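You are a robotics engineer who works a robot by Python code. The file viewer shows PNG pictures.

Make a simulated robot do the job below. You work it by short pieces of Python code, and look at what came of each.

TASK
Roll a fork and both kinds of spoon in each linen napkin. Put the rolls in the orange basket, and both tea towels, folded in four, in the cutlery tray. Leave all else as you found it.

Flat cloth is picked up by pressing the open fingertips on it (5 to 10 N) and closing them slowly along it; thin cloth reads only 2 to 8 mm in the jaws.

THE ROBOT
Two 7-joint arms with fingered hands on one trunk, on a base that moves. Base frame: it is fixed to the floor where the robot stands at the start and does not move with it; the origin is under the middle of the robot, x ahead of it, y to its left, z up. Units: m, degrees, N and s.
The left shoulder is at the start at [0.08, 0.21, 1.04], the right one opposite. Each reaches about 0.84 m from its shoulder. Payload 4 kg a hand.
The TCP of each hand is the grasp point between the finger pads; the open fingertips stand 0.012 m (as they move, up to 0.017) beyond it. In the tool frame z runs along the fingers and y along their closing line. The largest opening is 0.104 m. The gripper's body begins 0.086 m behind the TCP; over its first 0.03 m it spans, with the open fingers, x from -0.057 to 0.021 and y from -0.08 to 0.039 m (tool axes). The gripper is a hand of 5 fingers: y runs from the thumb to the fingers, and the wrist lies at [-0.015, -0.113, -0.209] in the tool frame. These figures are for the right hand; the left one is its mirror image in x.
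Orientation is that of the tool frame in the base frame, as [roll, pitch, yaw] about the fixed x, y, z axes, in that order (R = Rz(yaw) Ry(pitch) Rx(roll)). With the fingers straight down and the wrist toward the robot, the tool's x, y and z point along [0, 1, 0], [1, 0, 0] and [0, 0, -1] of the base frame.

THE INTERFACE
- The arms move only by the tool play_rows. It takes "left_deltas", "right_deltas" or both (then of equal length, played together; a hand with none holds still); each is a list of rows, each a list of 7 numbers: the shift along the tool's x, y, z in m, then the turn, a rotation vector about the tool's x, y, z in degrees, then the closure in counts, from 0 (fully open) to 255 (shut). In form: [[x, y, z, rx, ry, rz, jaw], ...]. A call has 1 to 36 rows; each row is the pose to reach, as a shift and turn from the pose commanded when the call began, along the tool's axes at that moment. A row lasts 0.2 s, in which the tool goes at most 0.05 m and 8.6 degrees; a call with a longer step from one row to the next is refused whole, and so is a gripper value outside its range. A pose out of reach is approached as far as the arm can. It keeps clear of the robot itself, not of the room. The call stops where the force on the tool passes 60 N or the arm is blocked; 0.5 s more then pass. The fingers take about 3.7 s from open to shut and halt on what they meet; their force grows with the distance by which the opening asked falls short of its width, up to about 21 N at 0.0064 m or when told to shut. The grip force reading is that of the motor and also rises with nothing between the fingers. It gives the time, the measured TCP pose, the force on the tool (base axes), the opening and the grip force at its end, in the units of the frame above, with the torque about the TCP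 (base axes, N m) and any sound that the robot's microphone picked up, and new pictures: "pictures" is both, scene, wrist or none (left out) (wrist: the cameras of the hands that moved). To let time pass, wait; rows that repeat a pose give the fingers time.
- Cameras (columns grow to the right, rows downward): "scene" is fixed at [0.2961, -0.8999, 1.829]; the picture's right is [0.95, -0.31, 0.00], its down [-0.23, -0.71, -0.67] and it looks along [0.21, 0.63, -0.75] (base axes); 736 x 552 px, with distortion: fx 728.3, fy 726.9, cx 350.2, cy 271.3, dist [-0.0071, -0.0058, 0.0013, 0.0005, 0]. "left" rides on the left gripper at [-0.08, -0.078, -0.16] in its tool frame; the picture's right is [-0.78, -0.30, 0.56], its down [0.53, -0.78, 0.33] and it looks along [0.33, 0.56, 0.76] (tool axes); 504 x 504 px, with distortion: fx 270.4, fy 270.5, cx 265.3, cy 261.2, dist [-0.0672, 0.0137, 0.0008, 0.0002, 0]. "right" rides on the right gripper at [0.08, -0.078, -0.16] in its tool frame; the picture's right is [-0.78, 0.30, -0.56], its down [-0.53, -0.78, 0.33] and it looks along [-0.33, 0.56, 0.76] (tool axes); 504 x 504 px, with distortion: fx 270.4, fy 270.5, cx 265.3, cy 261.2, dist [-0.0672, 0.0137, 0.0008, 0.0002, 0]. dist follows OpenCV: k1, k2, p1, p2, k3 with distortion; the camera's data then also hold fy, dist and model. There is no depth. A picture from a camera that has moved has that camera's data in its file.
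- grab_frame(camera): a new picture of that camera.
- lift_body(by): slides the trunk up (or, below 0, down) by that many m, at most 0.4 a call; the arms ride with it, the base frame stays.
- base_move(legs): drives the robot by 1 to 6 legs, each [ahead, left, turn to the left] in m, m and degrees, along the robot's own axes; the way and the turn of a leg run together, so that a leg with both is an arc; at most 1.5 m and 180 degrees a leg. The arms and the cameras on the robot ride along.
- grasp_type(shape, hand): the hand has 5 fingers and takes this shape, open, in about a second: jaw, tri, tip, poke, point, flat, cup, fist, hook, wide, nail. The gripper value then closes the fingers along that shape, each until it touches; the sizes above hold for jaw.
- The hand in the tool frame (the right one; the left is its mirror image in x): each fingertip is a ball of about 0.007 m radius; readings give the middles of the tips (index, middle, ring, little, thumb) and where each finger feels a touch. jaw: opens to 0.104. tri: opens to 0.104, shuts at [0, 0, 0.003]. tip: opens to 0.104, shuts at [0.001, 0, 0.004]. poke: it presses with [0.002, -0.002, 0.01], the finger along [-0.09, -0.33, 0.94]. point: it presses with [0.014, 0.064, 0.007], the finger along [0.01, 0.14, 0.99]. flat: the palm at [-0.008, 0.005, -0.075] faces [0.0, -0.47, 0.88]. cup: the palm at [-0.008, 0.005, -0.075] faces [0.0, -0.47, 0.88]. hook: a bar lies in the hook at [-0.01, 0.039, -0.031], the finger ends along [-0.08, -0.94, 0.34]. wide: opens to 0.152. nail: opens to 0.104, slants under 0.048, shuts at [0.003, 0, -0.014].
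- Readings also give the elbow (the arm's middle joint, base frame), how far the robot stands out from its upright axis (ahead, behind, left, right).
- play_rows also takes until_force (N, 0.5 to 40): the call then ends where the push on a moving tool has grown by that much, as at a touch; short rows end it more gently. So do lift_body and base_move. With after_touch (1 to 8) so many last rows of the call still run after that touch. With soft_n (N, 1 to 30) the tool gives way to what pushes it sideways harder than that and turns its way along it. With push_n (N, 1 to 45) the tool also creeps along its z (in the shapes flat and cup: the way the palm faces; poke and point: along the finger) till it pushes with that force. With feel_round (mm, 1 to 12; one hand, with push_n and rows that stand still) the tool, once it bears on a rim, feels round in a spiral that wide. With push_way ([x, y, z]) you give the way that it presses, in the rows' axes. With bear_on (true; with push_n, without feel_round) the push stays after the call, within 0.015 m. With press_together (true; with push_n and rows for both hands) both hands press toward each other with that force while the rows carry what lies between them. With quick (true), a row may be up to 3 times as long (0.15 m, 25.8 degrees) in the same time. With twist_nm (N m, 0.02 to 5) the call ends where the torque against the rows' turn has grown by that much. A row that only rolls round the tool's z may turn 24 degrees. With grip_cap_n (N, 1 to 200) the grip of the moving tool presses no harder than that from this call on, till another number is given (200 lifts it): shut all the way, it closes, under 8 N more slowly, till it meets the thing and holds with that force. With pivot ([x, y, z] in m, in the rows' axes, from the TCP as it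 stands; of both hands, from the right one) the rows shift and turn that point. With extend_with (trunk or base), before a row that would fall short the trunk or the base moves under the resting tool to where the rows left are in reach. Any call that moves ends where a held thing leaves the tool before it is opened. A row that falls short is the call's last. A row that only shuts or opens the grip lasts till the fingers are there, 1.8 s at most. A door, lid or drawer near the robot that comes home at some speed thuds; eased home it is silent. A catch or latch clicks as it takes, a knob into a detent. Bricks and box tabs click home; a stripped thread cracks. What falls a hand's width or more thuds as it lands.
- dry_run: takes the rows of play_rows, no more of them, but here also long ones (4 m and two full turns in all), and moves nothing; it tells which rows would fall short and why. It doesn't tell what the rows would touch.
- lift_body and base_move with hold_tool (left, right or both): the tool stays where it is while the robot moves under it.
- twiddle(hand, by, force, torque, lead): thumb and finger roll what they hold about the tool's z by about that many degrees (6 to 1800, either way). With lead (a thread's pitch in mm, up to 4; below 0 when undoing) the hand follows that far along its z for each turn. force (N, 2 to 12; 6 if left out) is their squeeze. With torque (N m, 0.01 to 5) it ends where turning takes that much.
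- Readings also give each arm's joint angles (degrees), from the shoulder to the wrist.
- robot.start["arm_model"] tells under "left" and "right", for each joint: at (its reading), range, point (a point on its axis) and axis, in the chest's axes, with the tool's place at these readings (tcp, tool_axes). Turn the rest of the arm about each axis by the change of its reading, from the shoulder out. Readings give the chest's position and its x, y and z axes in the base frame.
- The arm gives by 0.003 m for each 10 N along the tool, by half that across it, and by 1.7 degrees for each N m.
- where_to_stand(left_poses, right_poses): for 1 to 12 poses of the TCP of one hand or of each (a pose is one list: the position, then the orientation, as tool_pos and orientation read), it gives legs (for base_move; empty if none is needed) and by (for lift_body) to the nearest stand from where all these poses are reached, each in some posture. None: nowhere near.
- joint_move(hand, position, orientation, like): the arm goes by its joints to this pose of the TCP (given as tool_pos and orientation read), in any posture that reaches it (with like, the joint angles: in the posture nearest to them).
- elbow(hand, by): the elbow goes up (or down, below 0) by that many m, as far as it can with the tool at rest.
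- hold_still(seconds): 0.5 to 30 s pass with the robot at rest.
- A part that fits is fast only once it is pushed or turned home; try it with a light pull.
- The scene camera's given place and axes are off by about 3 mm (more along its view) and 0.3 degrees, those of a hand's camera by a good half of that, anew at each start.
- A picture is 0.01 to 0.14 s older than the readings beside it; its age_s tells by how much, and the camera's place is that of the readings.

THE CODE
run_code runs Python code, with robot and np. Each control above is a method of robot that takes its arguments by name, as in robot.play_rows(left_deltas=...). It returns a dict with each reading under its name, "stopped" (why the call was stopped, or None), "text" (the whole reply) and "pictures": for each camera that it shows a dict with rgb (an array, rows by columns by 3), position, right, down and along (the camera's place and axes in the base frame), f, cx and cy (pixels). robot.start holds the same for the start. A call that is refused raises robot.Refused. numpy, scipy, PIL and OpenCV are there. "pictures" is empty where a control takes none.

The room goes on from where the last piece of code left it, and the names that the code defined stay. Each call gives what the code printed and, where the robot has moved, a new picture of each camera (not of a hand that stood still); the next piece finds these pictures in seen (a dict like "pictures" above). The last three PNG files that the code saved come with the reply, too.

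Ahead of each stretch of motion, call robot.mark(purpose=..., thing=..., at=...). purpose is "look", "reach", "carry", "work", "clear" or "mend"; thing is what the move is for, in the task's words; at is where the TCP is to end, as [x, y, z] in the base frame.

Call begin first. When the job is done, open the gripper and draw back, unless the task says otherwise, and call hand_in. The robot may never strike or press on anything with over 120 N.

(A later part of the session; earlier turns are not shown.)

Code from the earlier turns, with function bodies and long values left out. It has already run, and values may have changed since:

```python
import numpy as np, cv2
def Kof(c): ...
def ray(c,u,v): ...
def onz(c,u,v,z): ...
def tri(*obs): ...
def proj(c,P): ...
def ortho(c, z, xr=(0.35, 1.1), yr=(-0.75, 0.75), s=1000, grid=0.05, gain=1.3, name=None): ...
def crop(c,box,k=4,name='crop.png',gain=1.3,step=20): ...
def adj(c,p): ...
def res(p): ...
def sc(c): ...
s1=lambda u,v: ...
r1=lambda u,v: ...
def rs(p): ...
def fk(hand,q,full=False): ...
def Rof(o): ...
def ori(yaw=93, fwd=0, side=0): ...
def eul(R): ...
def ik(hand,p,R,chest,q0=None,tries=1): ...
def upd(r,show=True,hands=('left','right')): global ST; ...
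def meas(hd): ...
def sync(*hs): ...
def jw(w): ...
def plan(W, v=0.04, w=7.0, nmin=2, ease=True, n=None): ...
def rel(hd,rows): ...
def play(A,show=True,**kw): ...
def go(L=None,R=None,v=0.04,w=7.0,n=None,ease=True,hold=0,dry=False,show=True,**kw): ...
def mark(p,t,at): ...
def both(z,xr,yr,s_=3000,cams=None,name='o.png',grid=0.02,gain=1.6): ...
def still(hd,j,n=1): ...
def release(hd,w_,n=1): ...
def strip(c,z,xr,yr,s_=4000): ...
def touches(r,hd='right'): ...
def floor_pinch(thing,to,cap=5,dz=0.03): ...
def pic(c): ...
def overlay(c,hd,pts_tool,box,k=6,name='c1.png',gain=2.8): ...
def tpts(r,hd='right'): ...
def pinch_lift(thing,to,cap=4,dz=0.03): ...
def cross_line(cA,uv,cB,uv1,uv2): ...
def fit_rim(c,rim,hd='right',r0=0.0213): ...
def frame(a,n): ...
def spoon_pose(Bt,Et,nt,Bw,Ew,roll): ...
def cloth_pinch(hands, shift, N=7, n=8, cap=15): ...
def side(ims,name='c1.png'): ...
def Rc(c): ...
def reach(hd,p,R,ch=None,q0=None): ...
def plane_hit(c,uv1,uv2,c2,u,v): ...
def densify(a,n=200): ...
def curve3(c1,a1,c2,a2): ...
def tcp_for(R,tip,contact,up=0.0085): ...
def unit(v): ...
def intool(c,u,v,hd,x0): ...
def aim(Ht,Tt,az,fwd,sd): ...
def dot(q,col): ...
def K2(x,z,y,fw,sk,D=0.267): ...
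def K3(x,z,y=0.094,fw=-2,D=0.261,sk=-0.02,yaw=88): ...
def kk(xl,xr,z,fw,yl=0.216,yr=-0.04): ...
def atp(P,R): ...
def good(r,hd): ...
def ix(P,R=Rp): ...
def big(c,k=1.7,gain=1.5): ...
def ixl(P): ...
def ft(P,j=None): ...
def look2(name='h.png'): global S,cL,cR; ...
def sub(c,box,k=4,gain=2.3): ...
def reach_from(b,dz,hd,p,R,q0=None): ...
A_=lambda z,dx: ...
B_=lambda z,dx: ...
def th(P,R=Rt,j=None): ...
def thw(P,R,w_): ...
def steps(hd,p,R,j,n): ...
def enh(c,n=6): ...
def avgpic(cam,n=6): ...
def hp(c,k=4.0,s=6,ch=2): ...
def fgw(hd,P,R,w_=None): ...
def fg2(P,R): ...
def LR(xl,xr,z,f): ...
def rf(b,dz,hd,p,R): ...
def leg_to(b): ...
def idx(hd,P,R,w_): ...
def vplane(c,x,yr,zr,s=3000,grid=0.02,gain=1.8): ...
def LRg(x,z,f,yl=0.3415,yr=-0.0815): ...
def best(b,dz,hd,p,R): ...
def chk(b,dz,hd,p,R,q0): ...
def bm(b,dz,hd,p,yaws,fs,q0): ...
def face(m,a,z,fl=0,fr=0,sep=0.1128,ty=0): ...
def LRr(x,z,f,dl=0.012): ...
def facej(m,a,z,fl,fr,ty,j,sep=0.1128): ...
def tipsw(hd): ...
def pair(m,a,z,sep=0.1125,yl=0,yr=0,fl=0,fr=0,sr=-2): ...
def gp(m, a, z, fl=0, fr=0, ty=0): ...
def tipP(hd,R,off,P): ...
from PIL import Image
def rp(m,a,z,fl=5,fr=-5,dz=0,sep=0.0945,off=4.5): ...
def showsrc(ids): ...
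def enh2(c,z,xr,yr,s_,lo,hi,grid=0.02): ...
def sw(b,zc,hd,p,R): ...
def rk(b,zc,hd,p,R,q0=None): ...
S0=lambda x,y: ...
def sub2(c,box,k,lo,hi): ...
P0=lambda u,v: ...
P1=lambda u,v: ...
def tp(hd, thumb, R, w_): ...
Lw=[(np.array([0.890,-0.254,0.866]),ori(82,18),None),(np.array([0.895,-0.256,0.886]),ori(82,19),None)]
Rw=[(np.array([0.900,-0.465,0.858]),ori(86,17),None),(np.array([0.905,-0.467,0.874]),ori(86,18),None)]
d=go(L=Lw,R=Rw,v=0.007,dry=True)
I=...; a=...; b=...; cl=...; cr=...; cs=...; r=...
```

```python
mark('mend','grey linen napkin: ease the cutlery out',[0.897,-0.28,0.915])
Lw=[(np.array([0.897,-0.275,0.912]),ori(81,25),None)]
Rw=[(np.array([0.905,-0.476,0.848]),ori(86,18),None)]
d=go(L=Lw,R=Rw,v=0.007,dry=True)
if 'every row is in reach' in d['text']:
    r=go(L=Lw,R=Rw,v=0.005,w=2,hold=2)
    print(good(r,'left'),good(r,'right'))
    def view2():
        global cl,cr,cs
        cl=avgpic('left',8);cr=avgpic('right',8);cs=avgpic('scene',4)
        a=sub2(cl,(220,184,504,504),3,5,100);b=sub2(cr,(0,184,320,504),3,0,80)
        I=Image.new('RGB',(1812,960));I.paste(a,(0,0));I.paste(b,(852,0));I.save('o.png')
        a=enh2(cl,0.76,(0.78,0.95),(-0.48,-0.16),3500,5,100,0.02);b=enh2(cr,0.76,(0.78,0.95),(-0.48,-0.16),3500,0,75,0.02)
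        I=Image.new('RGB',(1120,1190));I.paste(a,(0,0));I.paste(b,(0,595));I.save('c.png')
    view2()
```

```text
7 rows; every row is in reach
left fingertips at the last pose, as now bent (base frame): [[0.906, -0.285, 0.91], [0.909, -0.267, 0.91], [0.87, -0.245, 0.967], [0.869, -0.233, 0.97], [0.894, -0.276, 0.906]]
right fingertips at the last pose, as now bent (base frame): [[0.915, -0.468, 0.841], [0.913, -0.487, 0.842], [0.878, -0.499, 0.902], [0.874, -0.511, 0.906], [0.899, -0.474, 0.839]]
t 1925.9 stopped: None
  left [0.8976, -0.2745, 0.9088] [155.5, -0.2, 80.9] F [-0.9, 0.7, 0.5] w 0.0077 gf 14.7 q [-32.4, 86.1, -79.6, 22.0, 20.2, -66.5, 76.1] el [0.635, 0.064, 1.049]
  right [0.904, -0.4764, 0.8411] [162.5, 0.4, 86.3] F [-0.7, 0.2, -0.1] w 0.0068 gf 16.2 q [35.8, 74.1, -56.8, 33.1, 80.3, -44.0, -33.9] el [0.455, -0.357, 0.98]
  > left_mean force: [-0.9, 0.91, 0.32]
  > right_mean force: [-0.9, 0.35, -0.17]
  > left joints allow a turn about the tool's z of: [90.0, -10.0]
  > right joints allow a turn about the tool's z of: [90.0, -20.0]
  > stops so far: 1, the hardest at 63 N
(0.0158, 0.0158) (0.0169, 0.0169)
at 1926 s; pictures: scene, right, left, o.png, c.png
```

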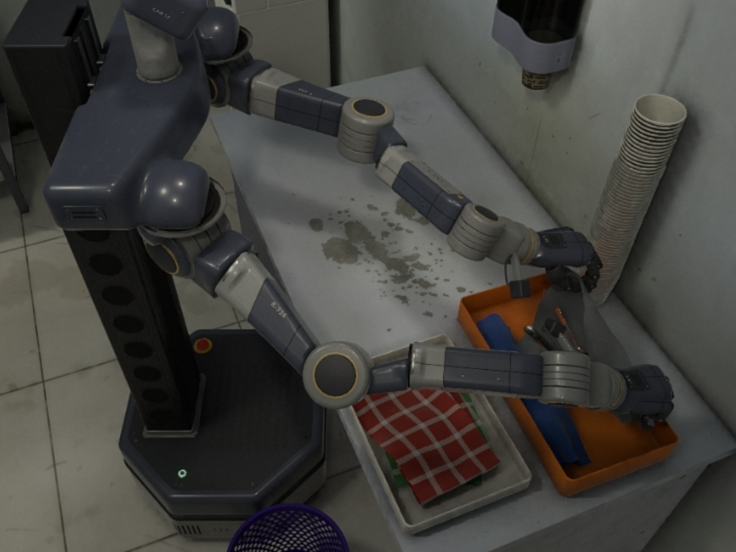

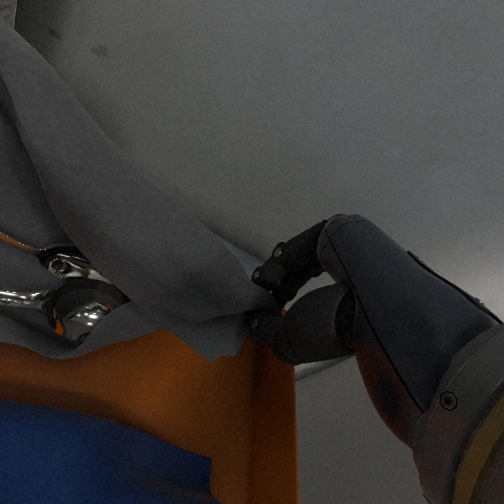

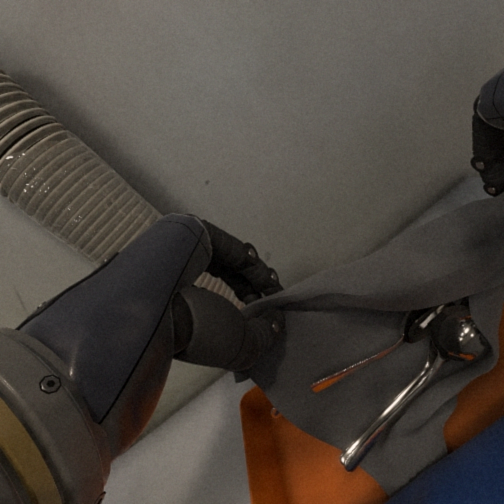

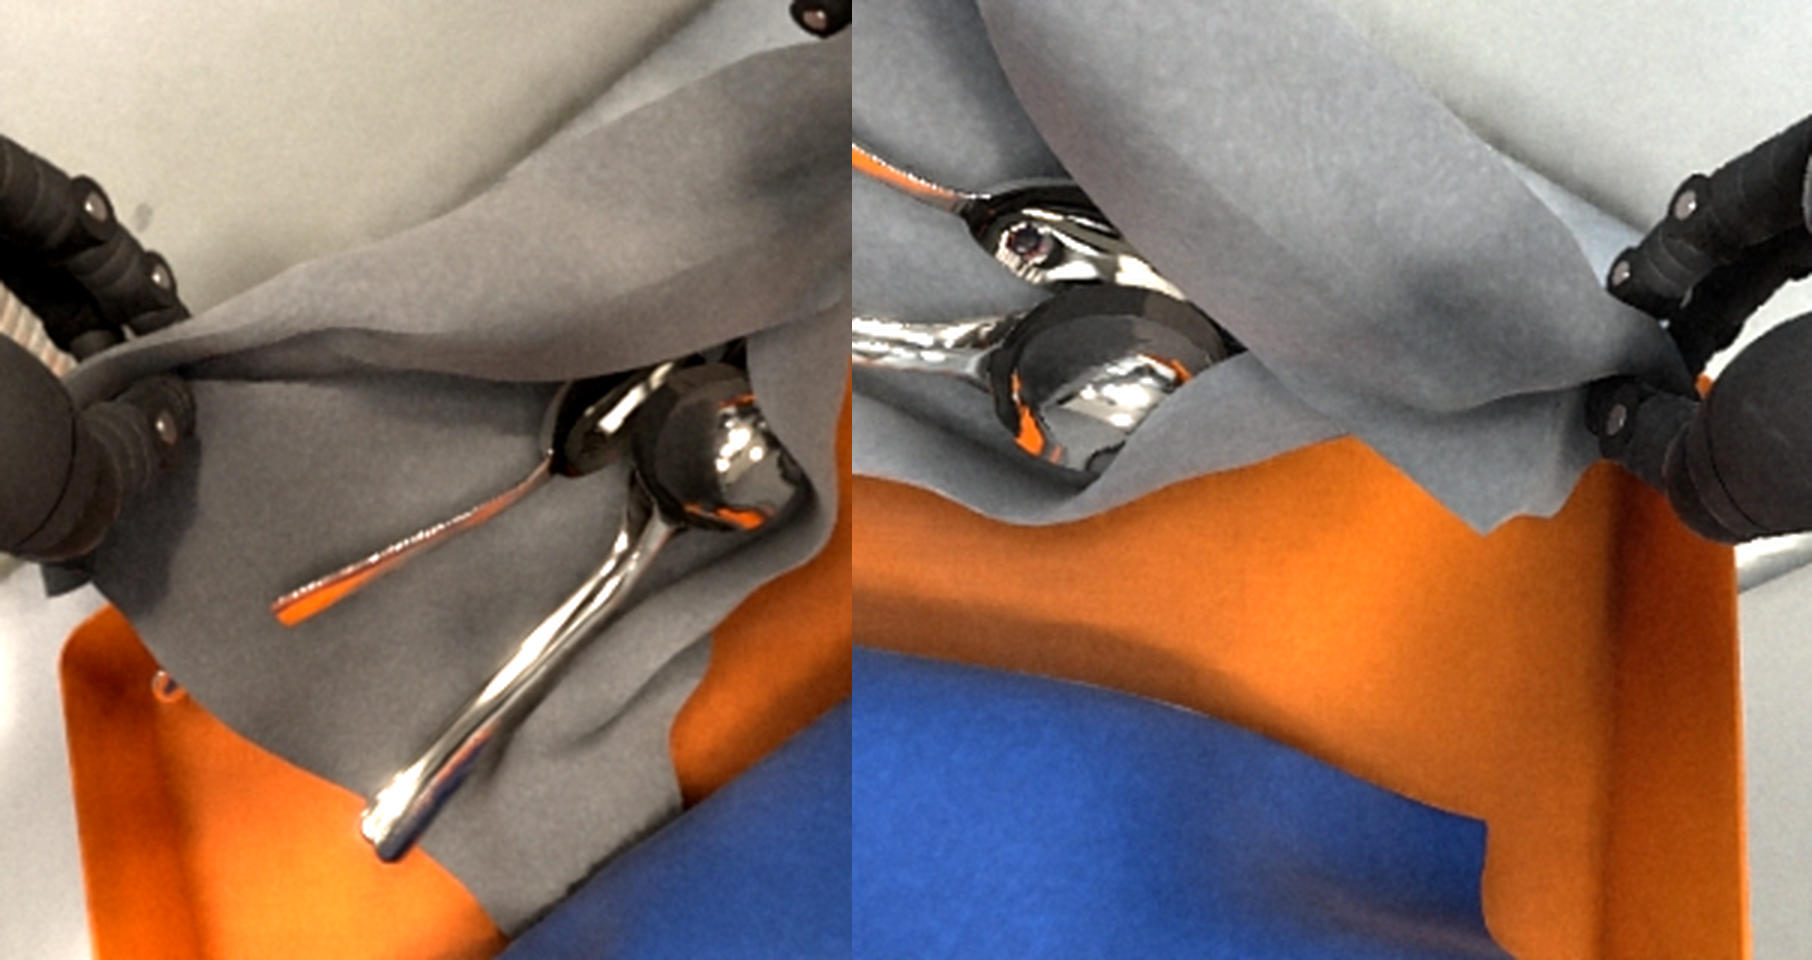

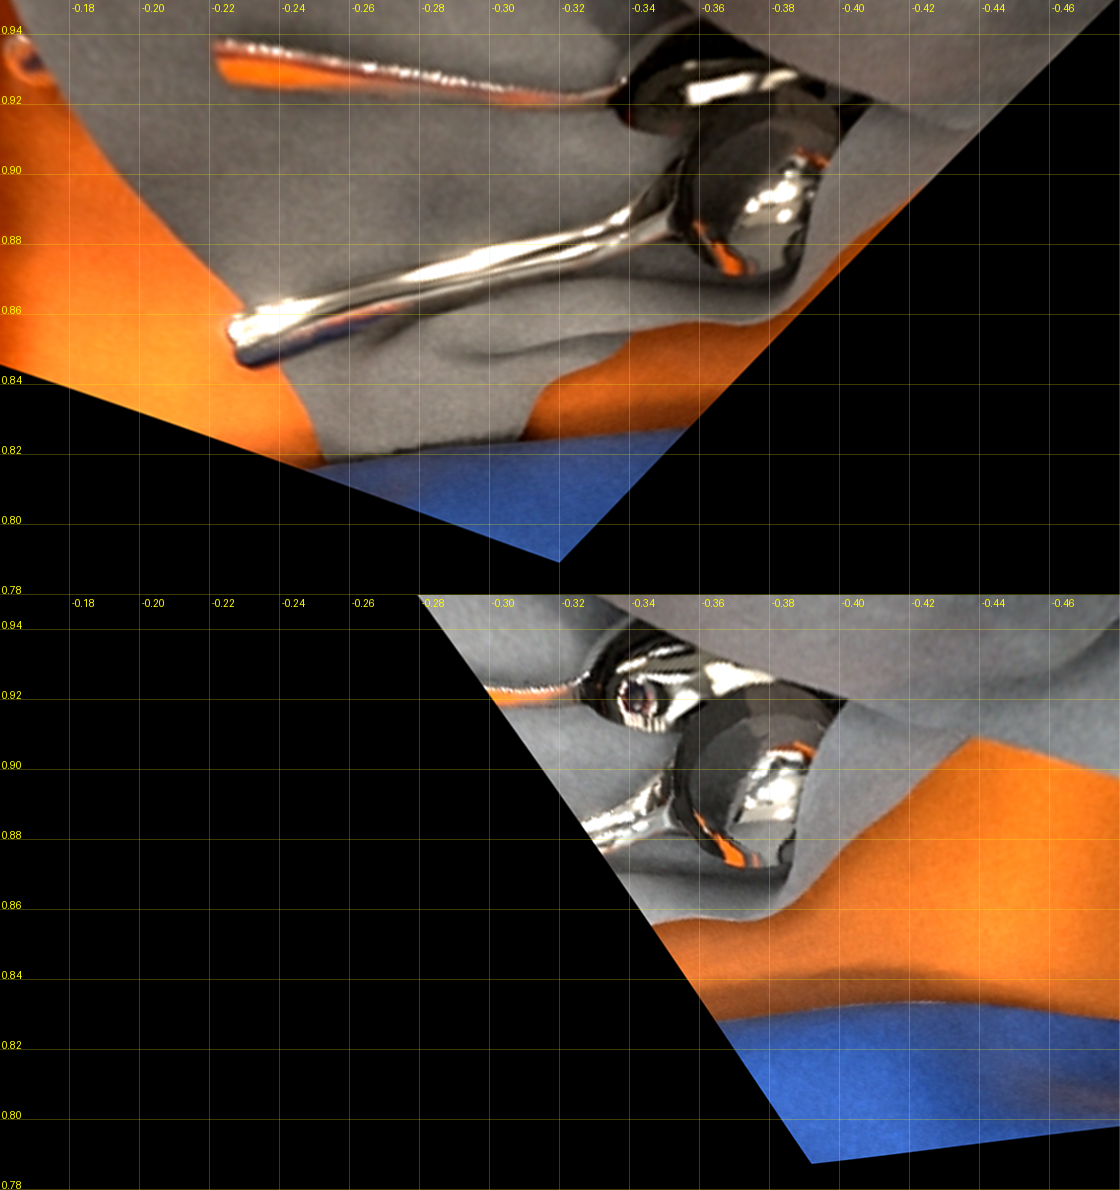

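```python
Lw=[(np.array([0.899,-0.293,0.945]),ori(80,29),None)]
Rw=[(np.array([0.907,-0.484,0.858]),ori(86,19),None)]
d=go(L=Lw,R=Rw,v=0.007,dry=True)
if 'every row is in reach' in d['text']:
    mark('mend','grey linen napkin: ease the cutlery out',Lw[-1][0])
    r=go(L=Lw,R=Rw,v=0.005,w=2,hold=2)
    print(good(r,'left'),good(r,'right'))
    view2()
```

```text
8 rows; every row is in reach
left fingertips at the last pose, as now bent (base frame): [[0.908, -0.303, 0.944], [0.911, -0.285, 0.944], [0.869, -0.262, 0.998], [0.867, -0.249, 1.001], [0.896, -0.294, 0.939]]
right fingertips at the last pose, as now bent (base frame): [[0.917, -0.476, 0.851], [0.915, -0.495, 0.852], [0.879, -0.507, 0.912], [0.875, -0.519, 0.916], [0.901, -0.482, 0.849]]
t 1928.5 stopped: None
  left [0.8993, -0.2929, 0.9421] [151.2, -0.4, 80.2] F [-1.0, 1.4, -0.9] w 0.0077 gf 13.6 q [-37.4, 88.8, -80.2, 14.6, 18.0, -63.4, 75.3] el [0.616, 0.047, 1.063]
  right [0.9065, -0.4845, 0.8512] [161.5, 0.0, 86.3] F [-1.4, 0.8, -1.7] w 0.0068 gf 15.7 q [35.1, 75.3, -54.8, 30.4, 82.0, -44.6, -36.8] el [0.459, -0.356, 0.986]
  > left_mean force: [-0.91, 1.51, -0.95]
  > right_mean force: [-1.26, 0.53, -1.85]
  > left joints allow a turn about the tool's z of: [80.0, 0.0]
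  > right joints allow a turn about the tool's z of: [90.0, -10.0]
  > stops so far: 1, the hardest at 63 N
(0.0162, 0.0162) (0.0169, 0.0169)
at 1929 s; pictures: scene, right, left, o.png, c.png
```

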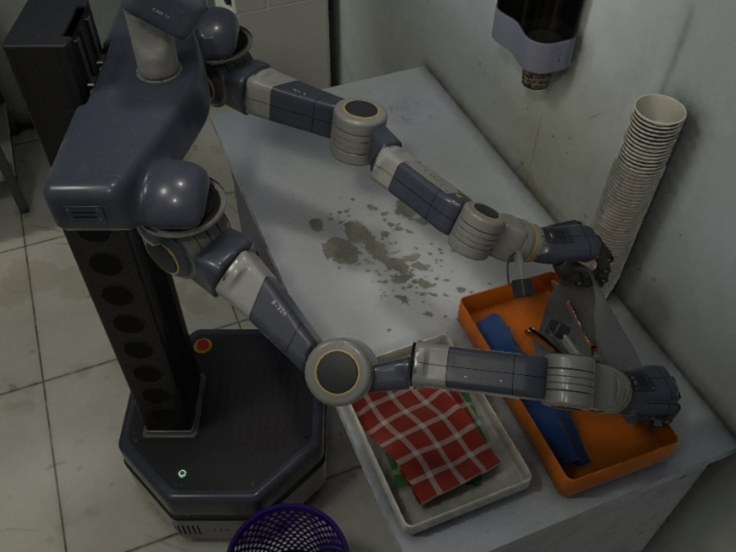

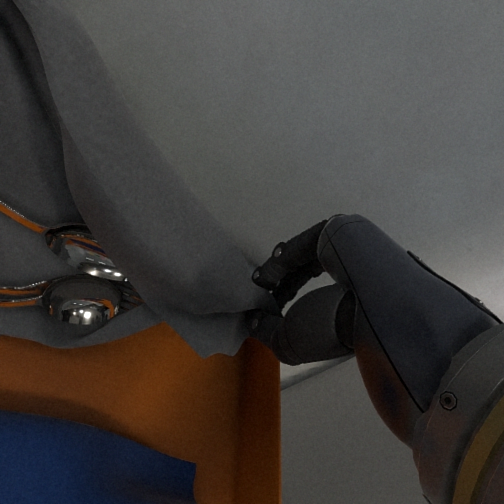

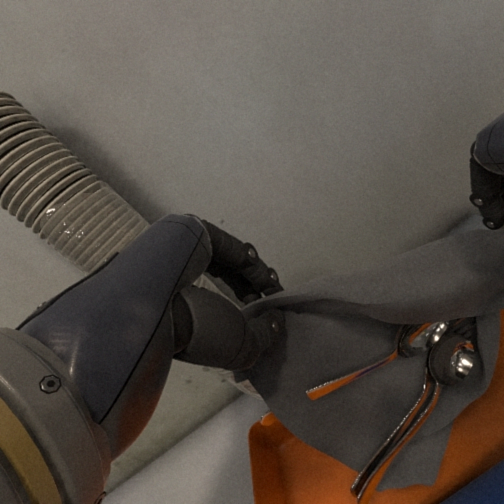

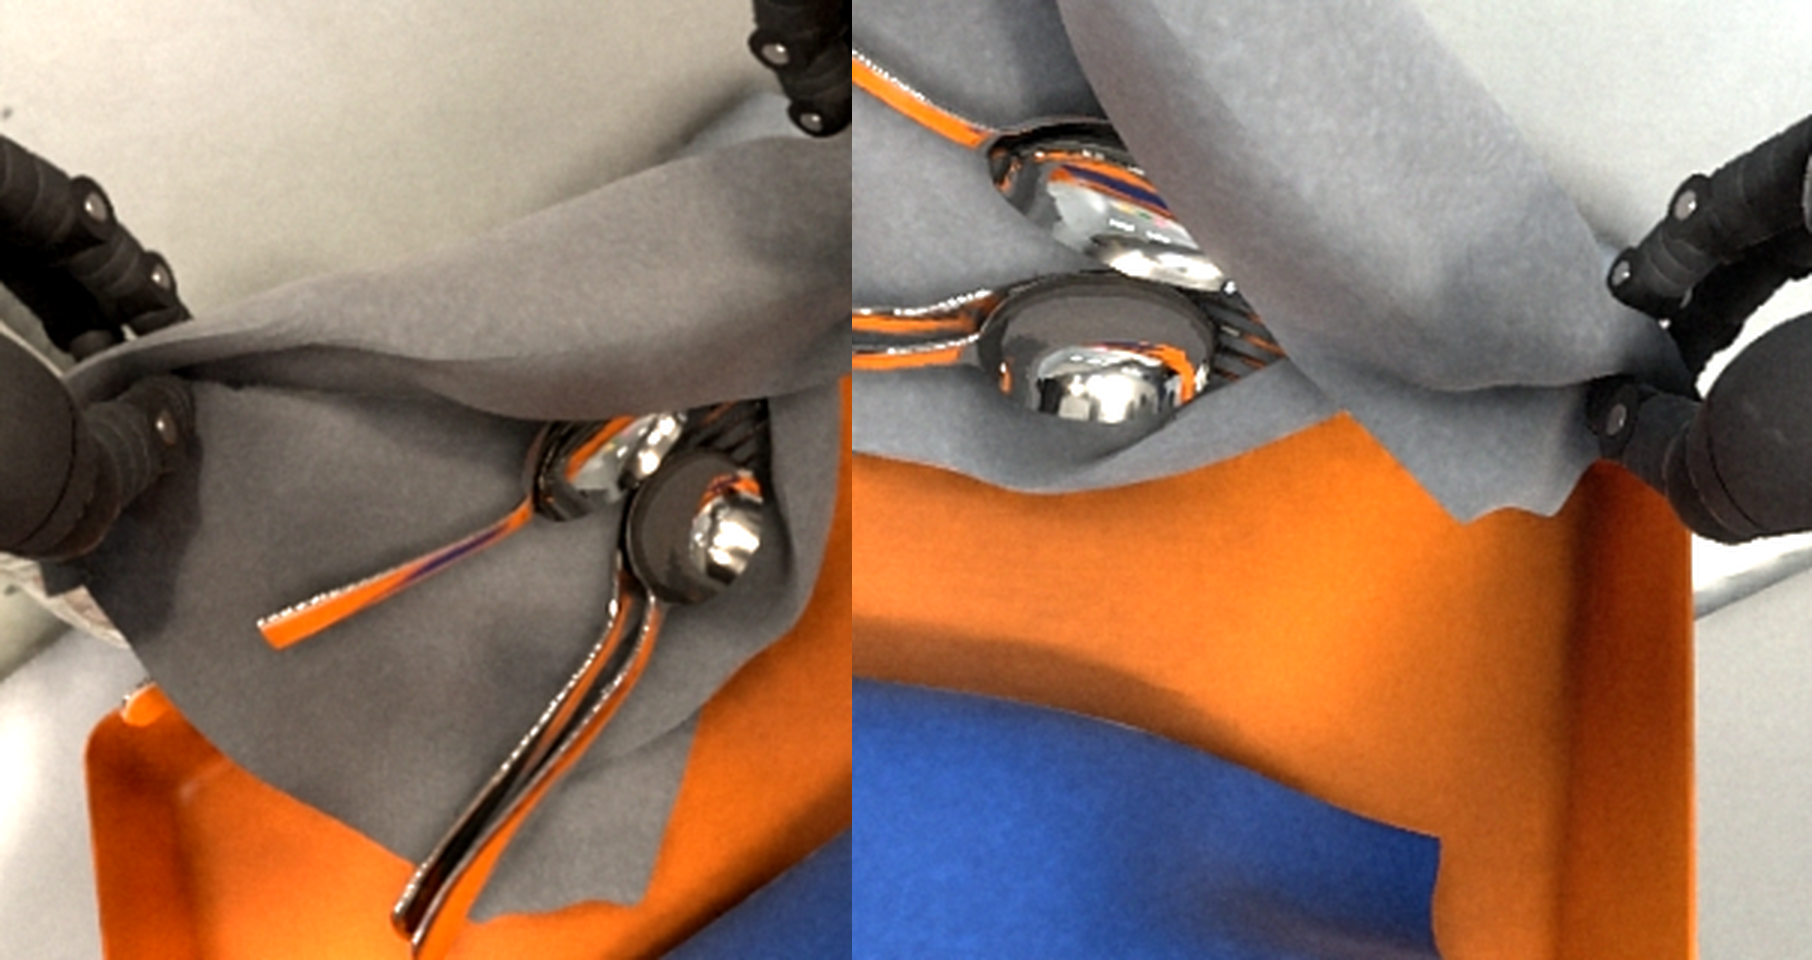

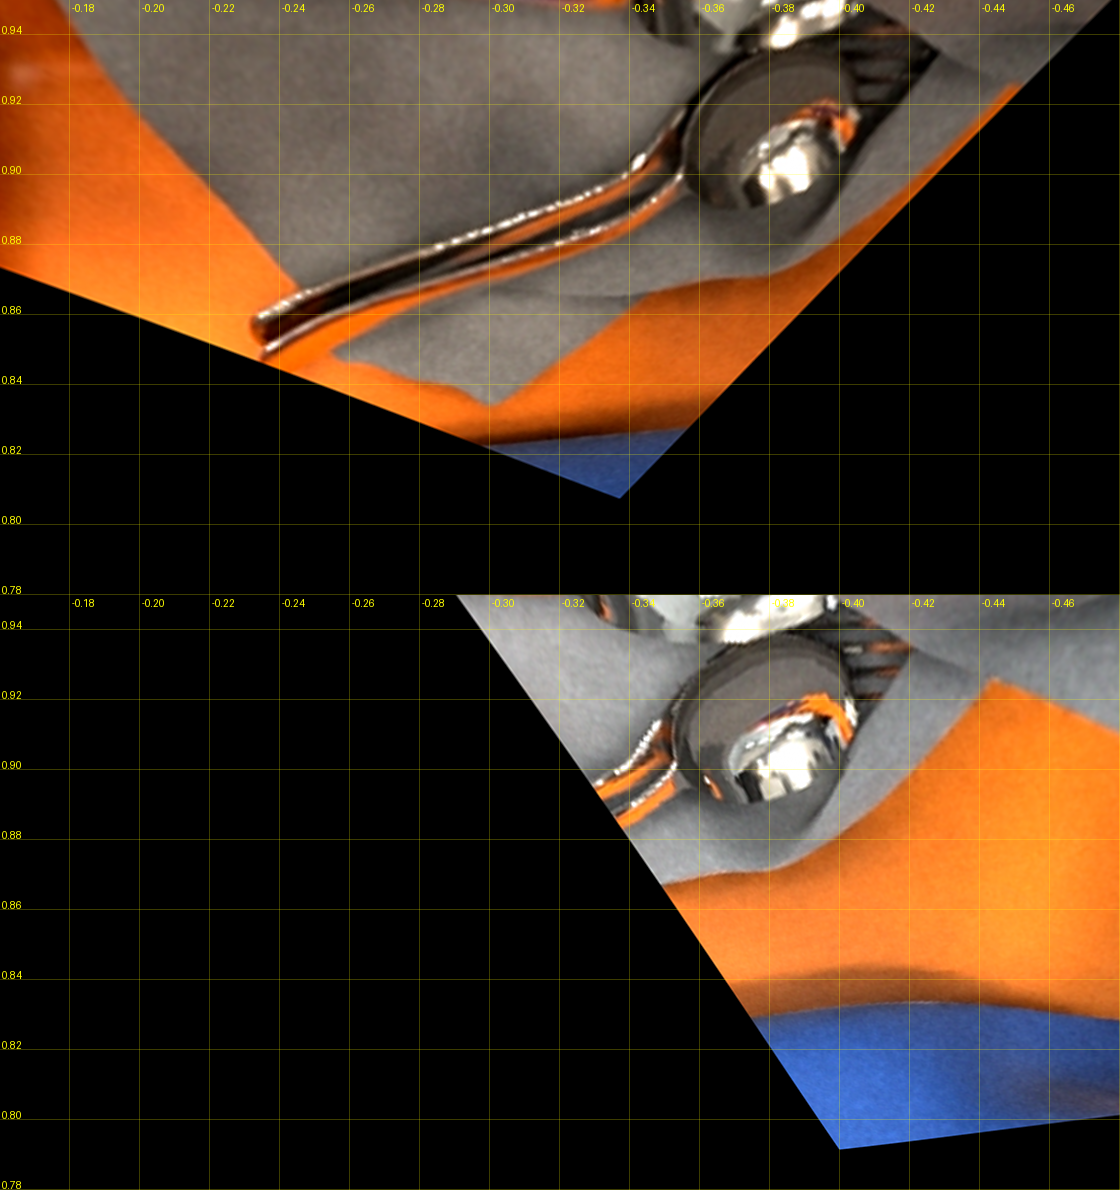

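```python
PL=lambda u,v:(cl,220+u/3,184+v/3);PR=lambda u,v:(cr,(u-852)/3,184+v/3)
print('oval neck',tri(PL(530,510),PR(990,140)))
print('round neck',tri(PL(650,598),PR(978,352)))
print('pocket lip',tri(PL(795,625),PR(1045,492)))
cs=avgpic('scene',12)
sub2(cs,(510,280,630,370),12,5,110).save('s.png')
cl=avgpic('left',16);sub2(cl,(240,340,420,504),7,5,100).save('o.png')
```

```text
oval neck (array([ 0.9111, -0.3416,  0.8159]), [0.0013, 0.0013])
round neck (array([ 0.9031, -0.3541,  0.7519]), [0.0008, 0.0008])
pocket lip (array([ 0.885 , -0.3845,  0.7297]), [0.0002, 0.0002])
at 1929 s; pictures: s.png, o.png
```

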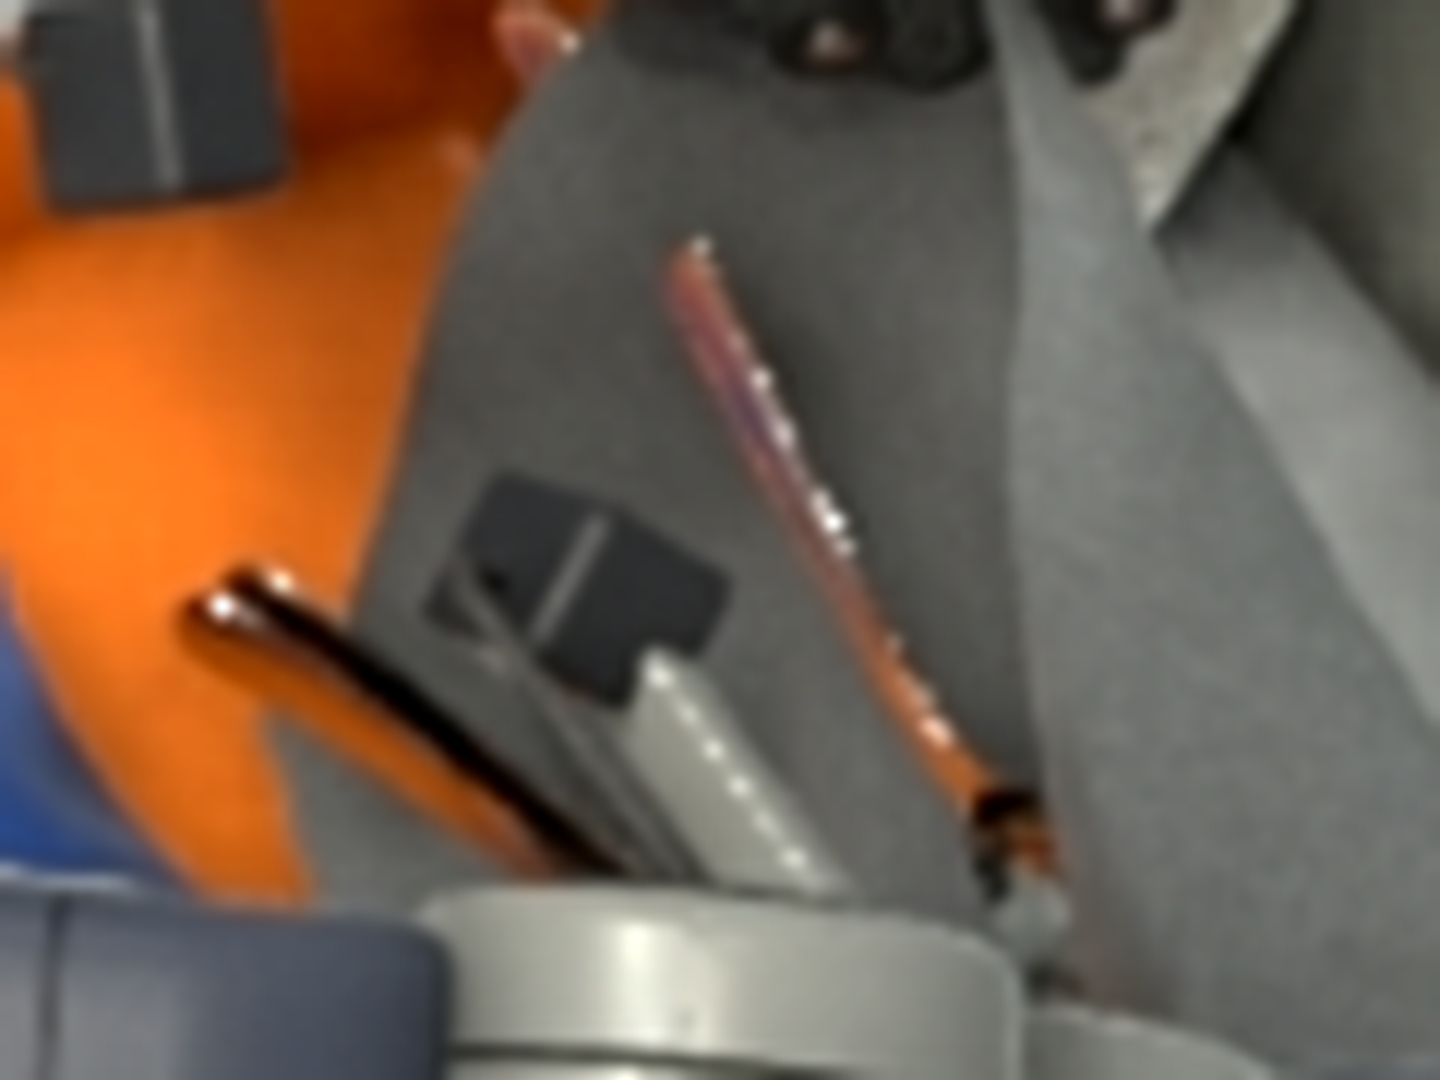

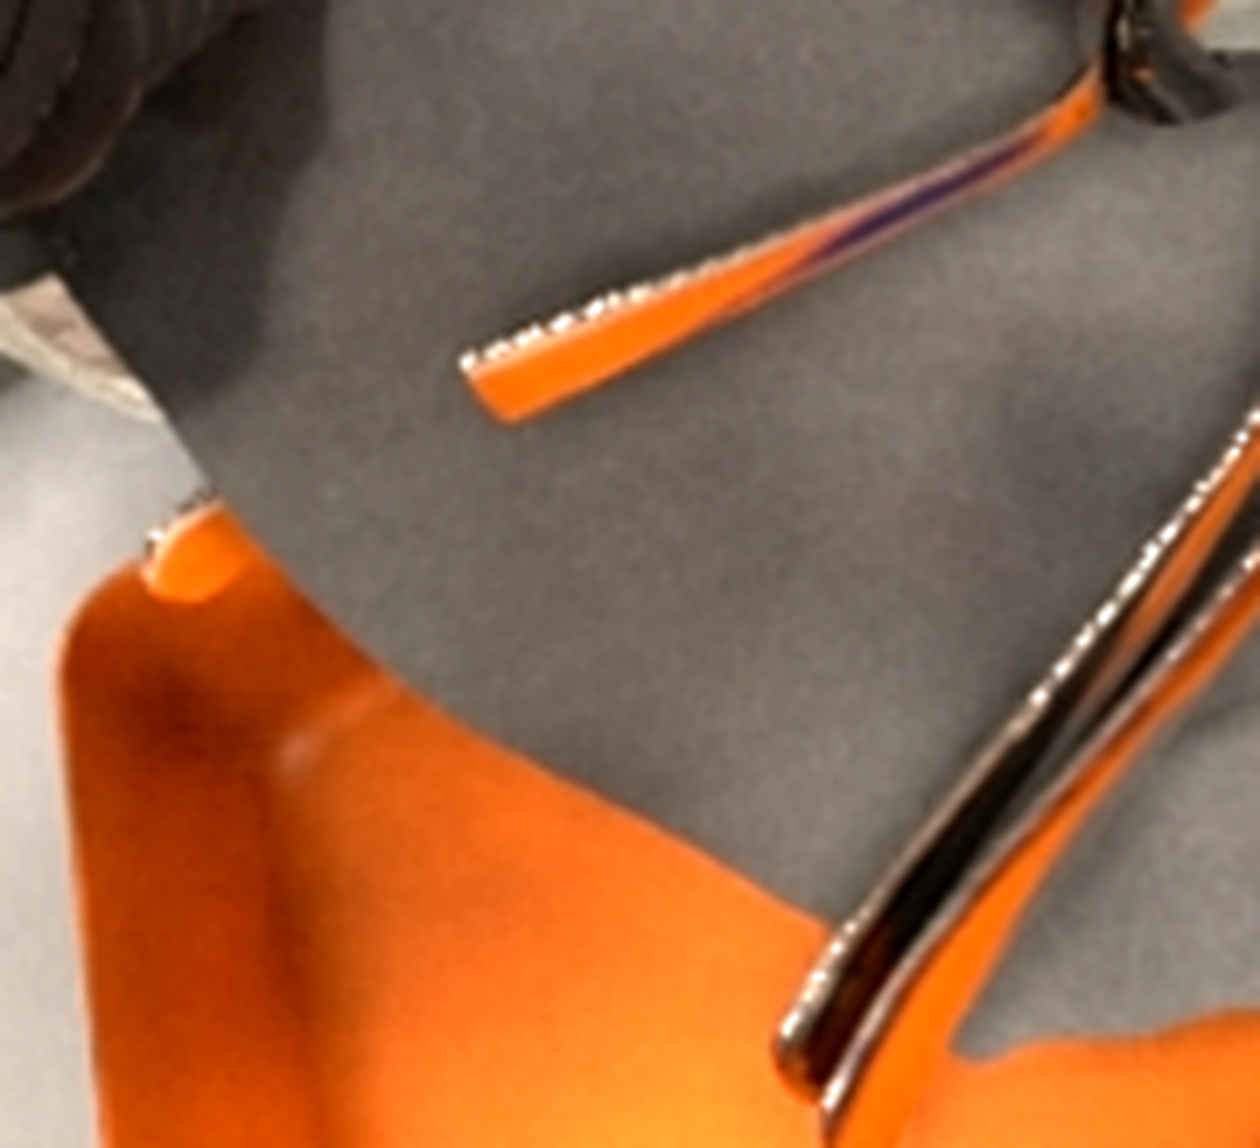

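```python
PS=lambda u,v:(cs,510+u/12,280+v/12);PL2=lambda u,v:(cl,240+u/7,340+v/7)
print('fork end',tri(PS(240,580),PL2(790,1055)))
print('oval end',tri(PS(520,25),PL2(160,575)))
print('oval thread',tri(PS(685,260),PL2(485,395)))
print('oval neck',tri(PS(985,800),PL2(1100,90)))
print('flap corner',tri(PS(272,725),PL2(950,1050)))
```

```text
fork end (array([ 0.8579, -0.2336,  0.758 ]), [0.0005, 0.0005])
oval end (array([ 0.8911, -0.2175,  0.8608]), [0.0016, 0.0016])
oval thread (array([ 0.8971, -0.2601,  0.8505]), [0.0007, 0.0007])
oval neck (array([ 0.9049, -0.3425,  0.8239]), [0.0004, 0.0004])
flap corner (array([ 0.8574, -0.2494,  0.7413]), [0.0015, 0.0015])
at 1929 s; pictures: none, as the robot has not moved
```

```python
Lw=[(np.array([0.895,-0.306,0.970]),ori(78,35),None)]
Rw=[(np.array([0.908,-0.474,0.846]),ori(86,19),None)]
d=go(L=Lw,R=Rw,v=0.007,dry=True)
if 'every row is in reach' in d['text']:
    mark('mend','grey linen napkin: ease the cutlery out',Lw[-1][0])
    r=go(L=Lw,R=Rw,v=0.005,w=1.5,hold=3)
    print(good(r,'left'),good(r,'right'),r.get('sound'))
    view2();sub2(cs,(500,250,690,440),5,5,110).save('s.png')
```

```text
7 rows; every row is in reach
left fingertips at the last pose, as now bent (base frame): [[0.904, -0.317, 0.969], [0.907, -0.299, 0.97], [0.861, -0.273, 1.019], [0.859, -0.26, 1.021], [0.892, -0.307, 0.964]]
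right fingertips at the last pose, as now bent (base frame): [[0.918, -0.466, 0.839], [0.916, -0.485, 0.84], [0.88, -0.497, 0.9], [0.876, -0.509, 0.904], [0.902, -0.472, 0.837]]
t 1930.8 stopped: None
  left [0.8958, -0.3058, 0.9667] [145.3, -0.2, 78.3] F [-1.7, 1.4, -0.9] w 0.0077 gf 14.4 q [-37.4, 89.8, -87.0, 17.1, 18.0, -62.6, 79.3] el [0.616, 0.047, 1.072]
  right [0.9069, -0.4745, 0.8392] [161.5, 0.0, 86.3] F [-1.1, 0.2, -1.8] w 0.0068 gf 15.5 q [35.9, 73.9, -58.0, 33.0, 82.6, -42.5, -34.7] el [0.454, -0.357, 0.98]
  > left_mean force: [-1.67, 1.33, -1.0]
  > right_mean force: [-0.97, 0.05, -1.81]
  > left joints allow a turn about the tool's z of: [80.0, 0.0]
  > right joints allow a turn about the tool's z of: [10.0, -20.0]
  > stops so far: 1, the hardest at 63 N
(0.0162, 0.0162) (0.0169, 0.0169) None
at 1931 s; pictures: scene, right, left, o.png, c.png, s.png
```

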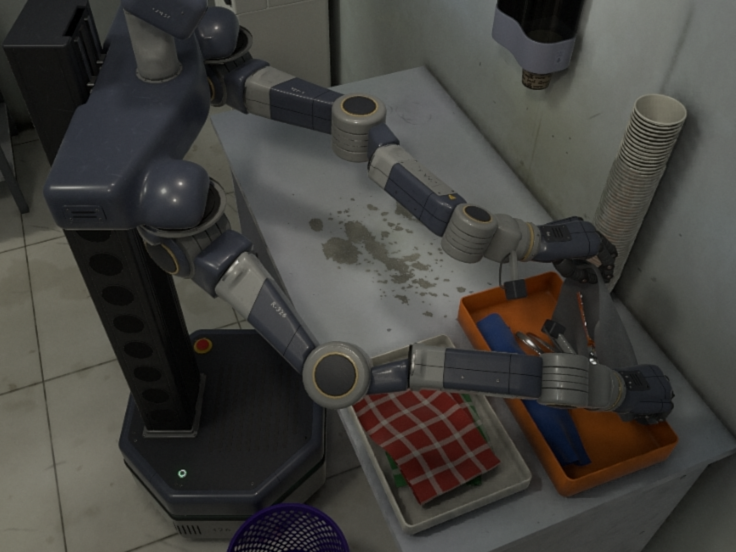

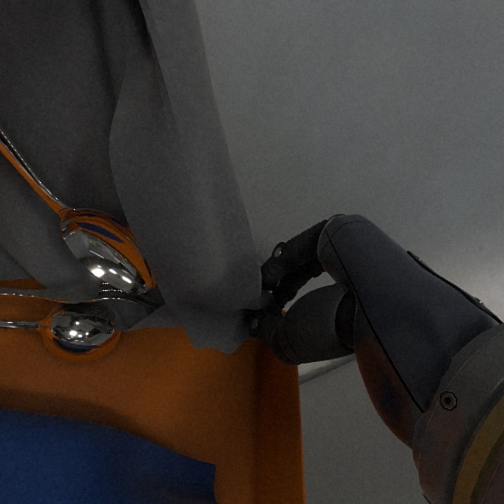

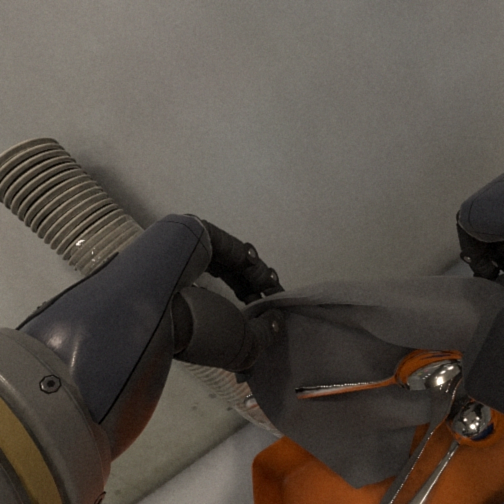

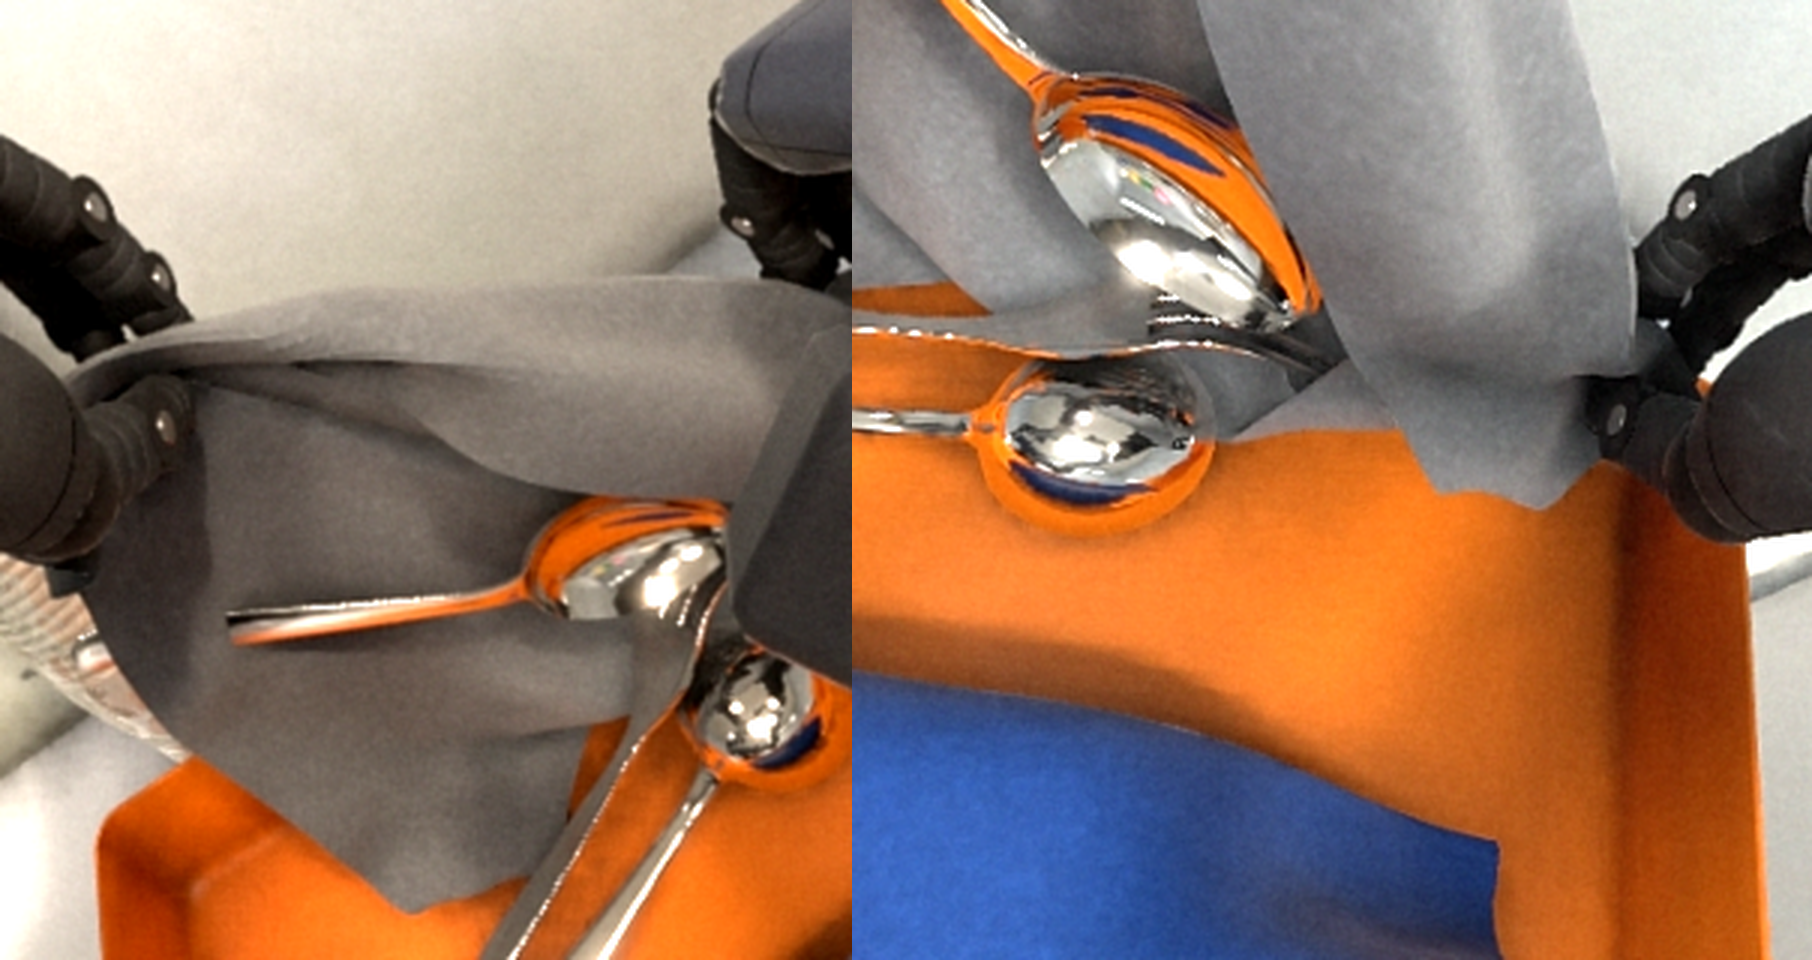

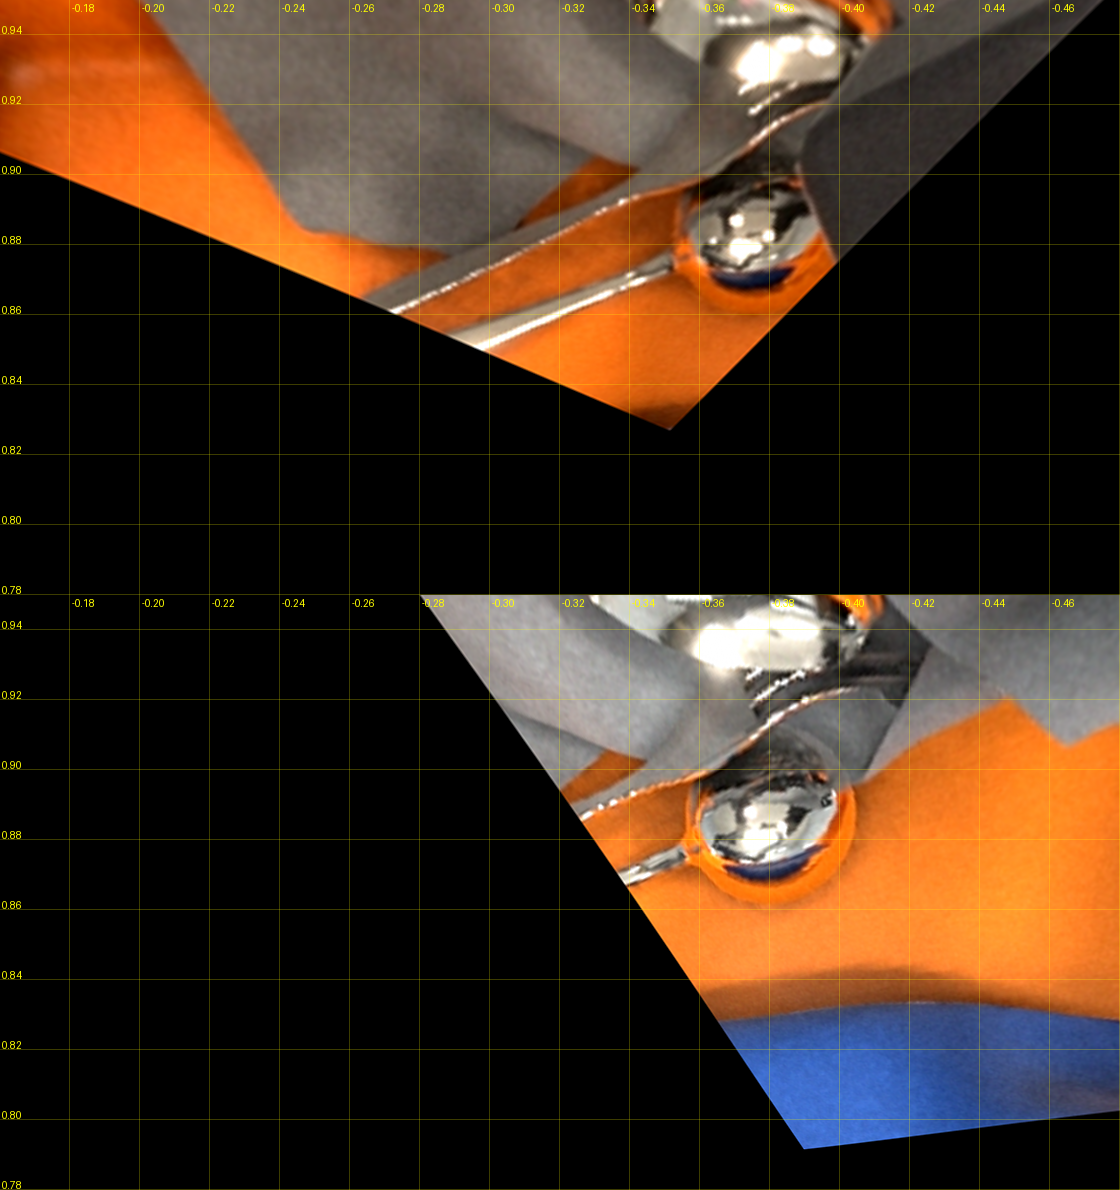

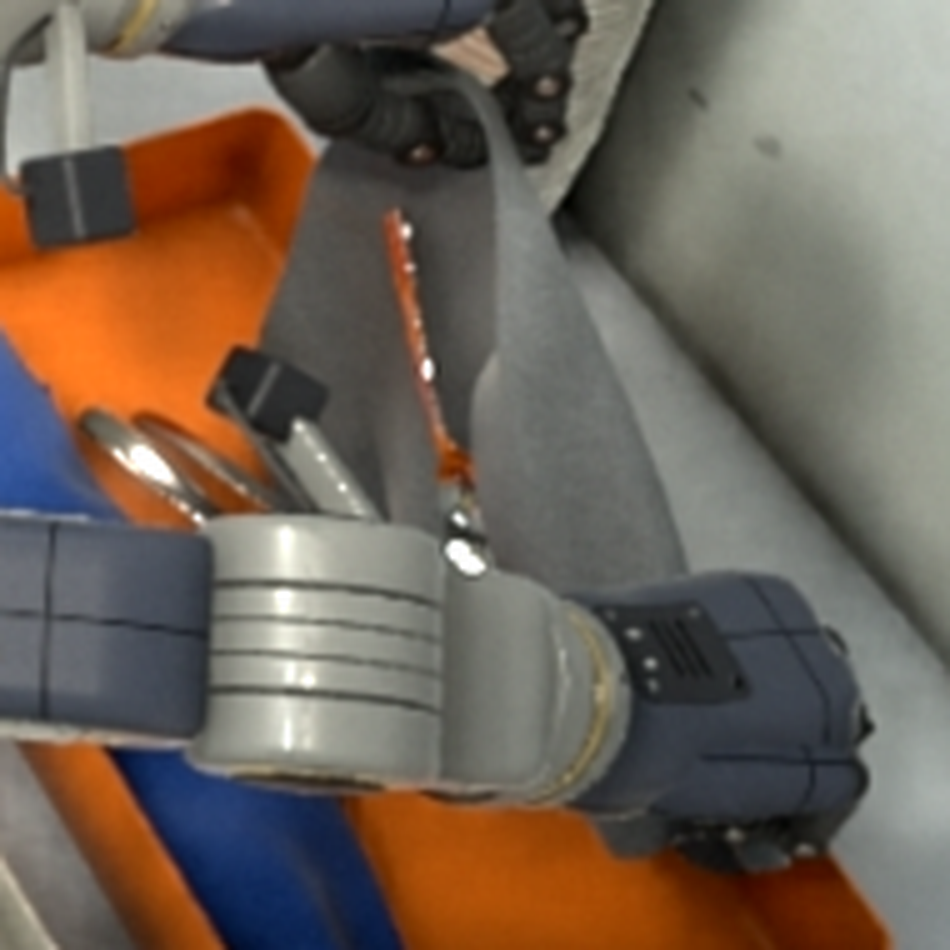

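```python
Lw=[(np.array([0.893,-0.304,0.980]),ori(78,34),None)]
Rw=[(np.array([0.908,-0.496,0.888]),ori(86,22),None)]
d=go(L=Lw,R=Rw,v=0.007,dry=True)
if 'every row is in reach' in d['text']:
    mark('mend','grey linen napkin: ease the cutlery out',Rw[-1][0])
    r=go(L=Lw,R=Rw,v=0.006,w=1.5,hold=3)
    print(good(r,'left'),good(r,'right'),r.get('sound'))
    view2();sub2(cs,(500,250,690,440),5,5,110).save('s.png')
```

```text
9 rows; every row is in reach
left fingertips at the last pose, as now bent (base frame): [[0.902, -0.315, 0.979], [0.905, -0.297, 0.98], [0.859, -0.271, 1.03], [0.858, -0.258, 1.032], [0.89, -0.305, 0.974]]
right fingertips at the last pose, as now bent (base frame): [[0.918, -0.488, 0.881], [0.917, -0.507, 0.882], [0.877, -0.519, 0.94], [0.873, -0.531, 0.944], [0.903, -0.494, 0.879]]
t 1933.7 stopped: None
  left [0.8935, -0.3035, 0.977] [146.4, -0.2, 78.2] F [-0.3, 1.0, 0.6] w 0.0077 gf 14.0 q [-36.6, 91.0, -85.7, 18.6, 19.0, -64.0, 77.4] el [0.62, 0.049, 1.077]
  right [0.9076, -0.4967, 0.8811] [158.8, 0.3, 86.4] F [-1.7, 1.1, -2.1] w 0.0068 gf 15.6 q [36.0, 77.5, -54.1, 30.0, 84.8, -44.8, -39.0] el [0.457, -0.361, 0.997]
  > left_mean force: [-0.35, 1.11, 0.71]
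  > right_mean force: [-1.47, 0.94, -2.35]
  > left joints allow a turn about the tool's z of: [80.0, 0.0]
  > right joints allow a turn about the tool's z of: [90.0, -10.0]
  > stops so far: 1, the hardest at 63 N
(0.0162, 0.0162) (0.0169, 0.0169) None
at 1934 s; pictures: scene, right, left, o.png, c.png, s.png
```

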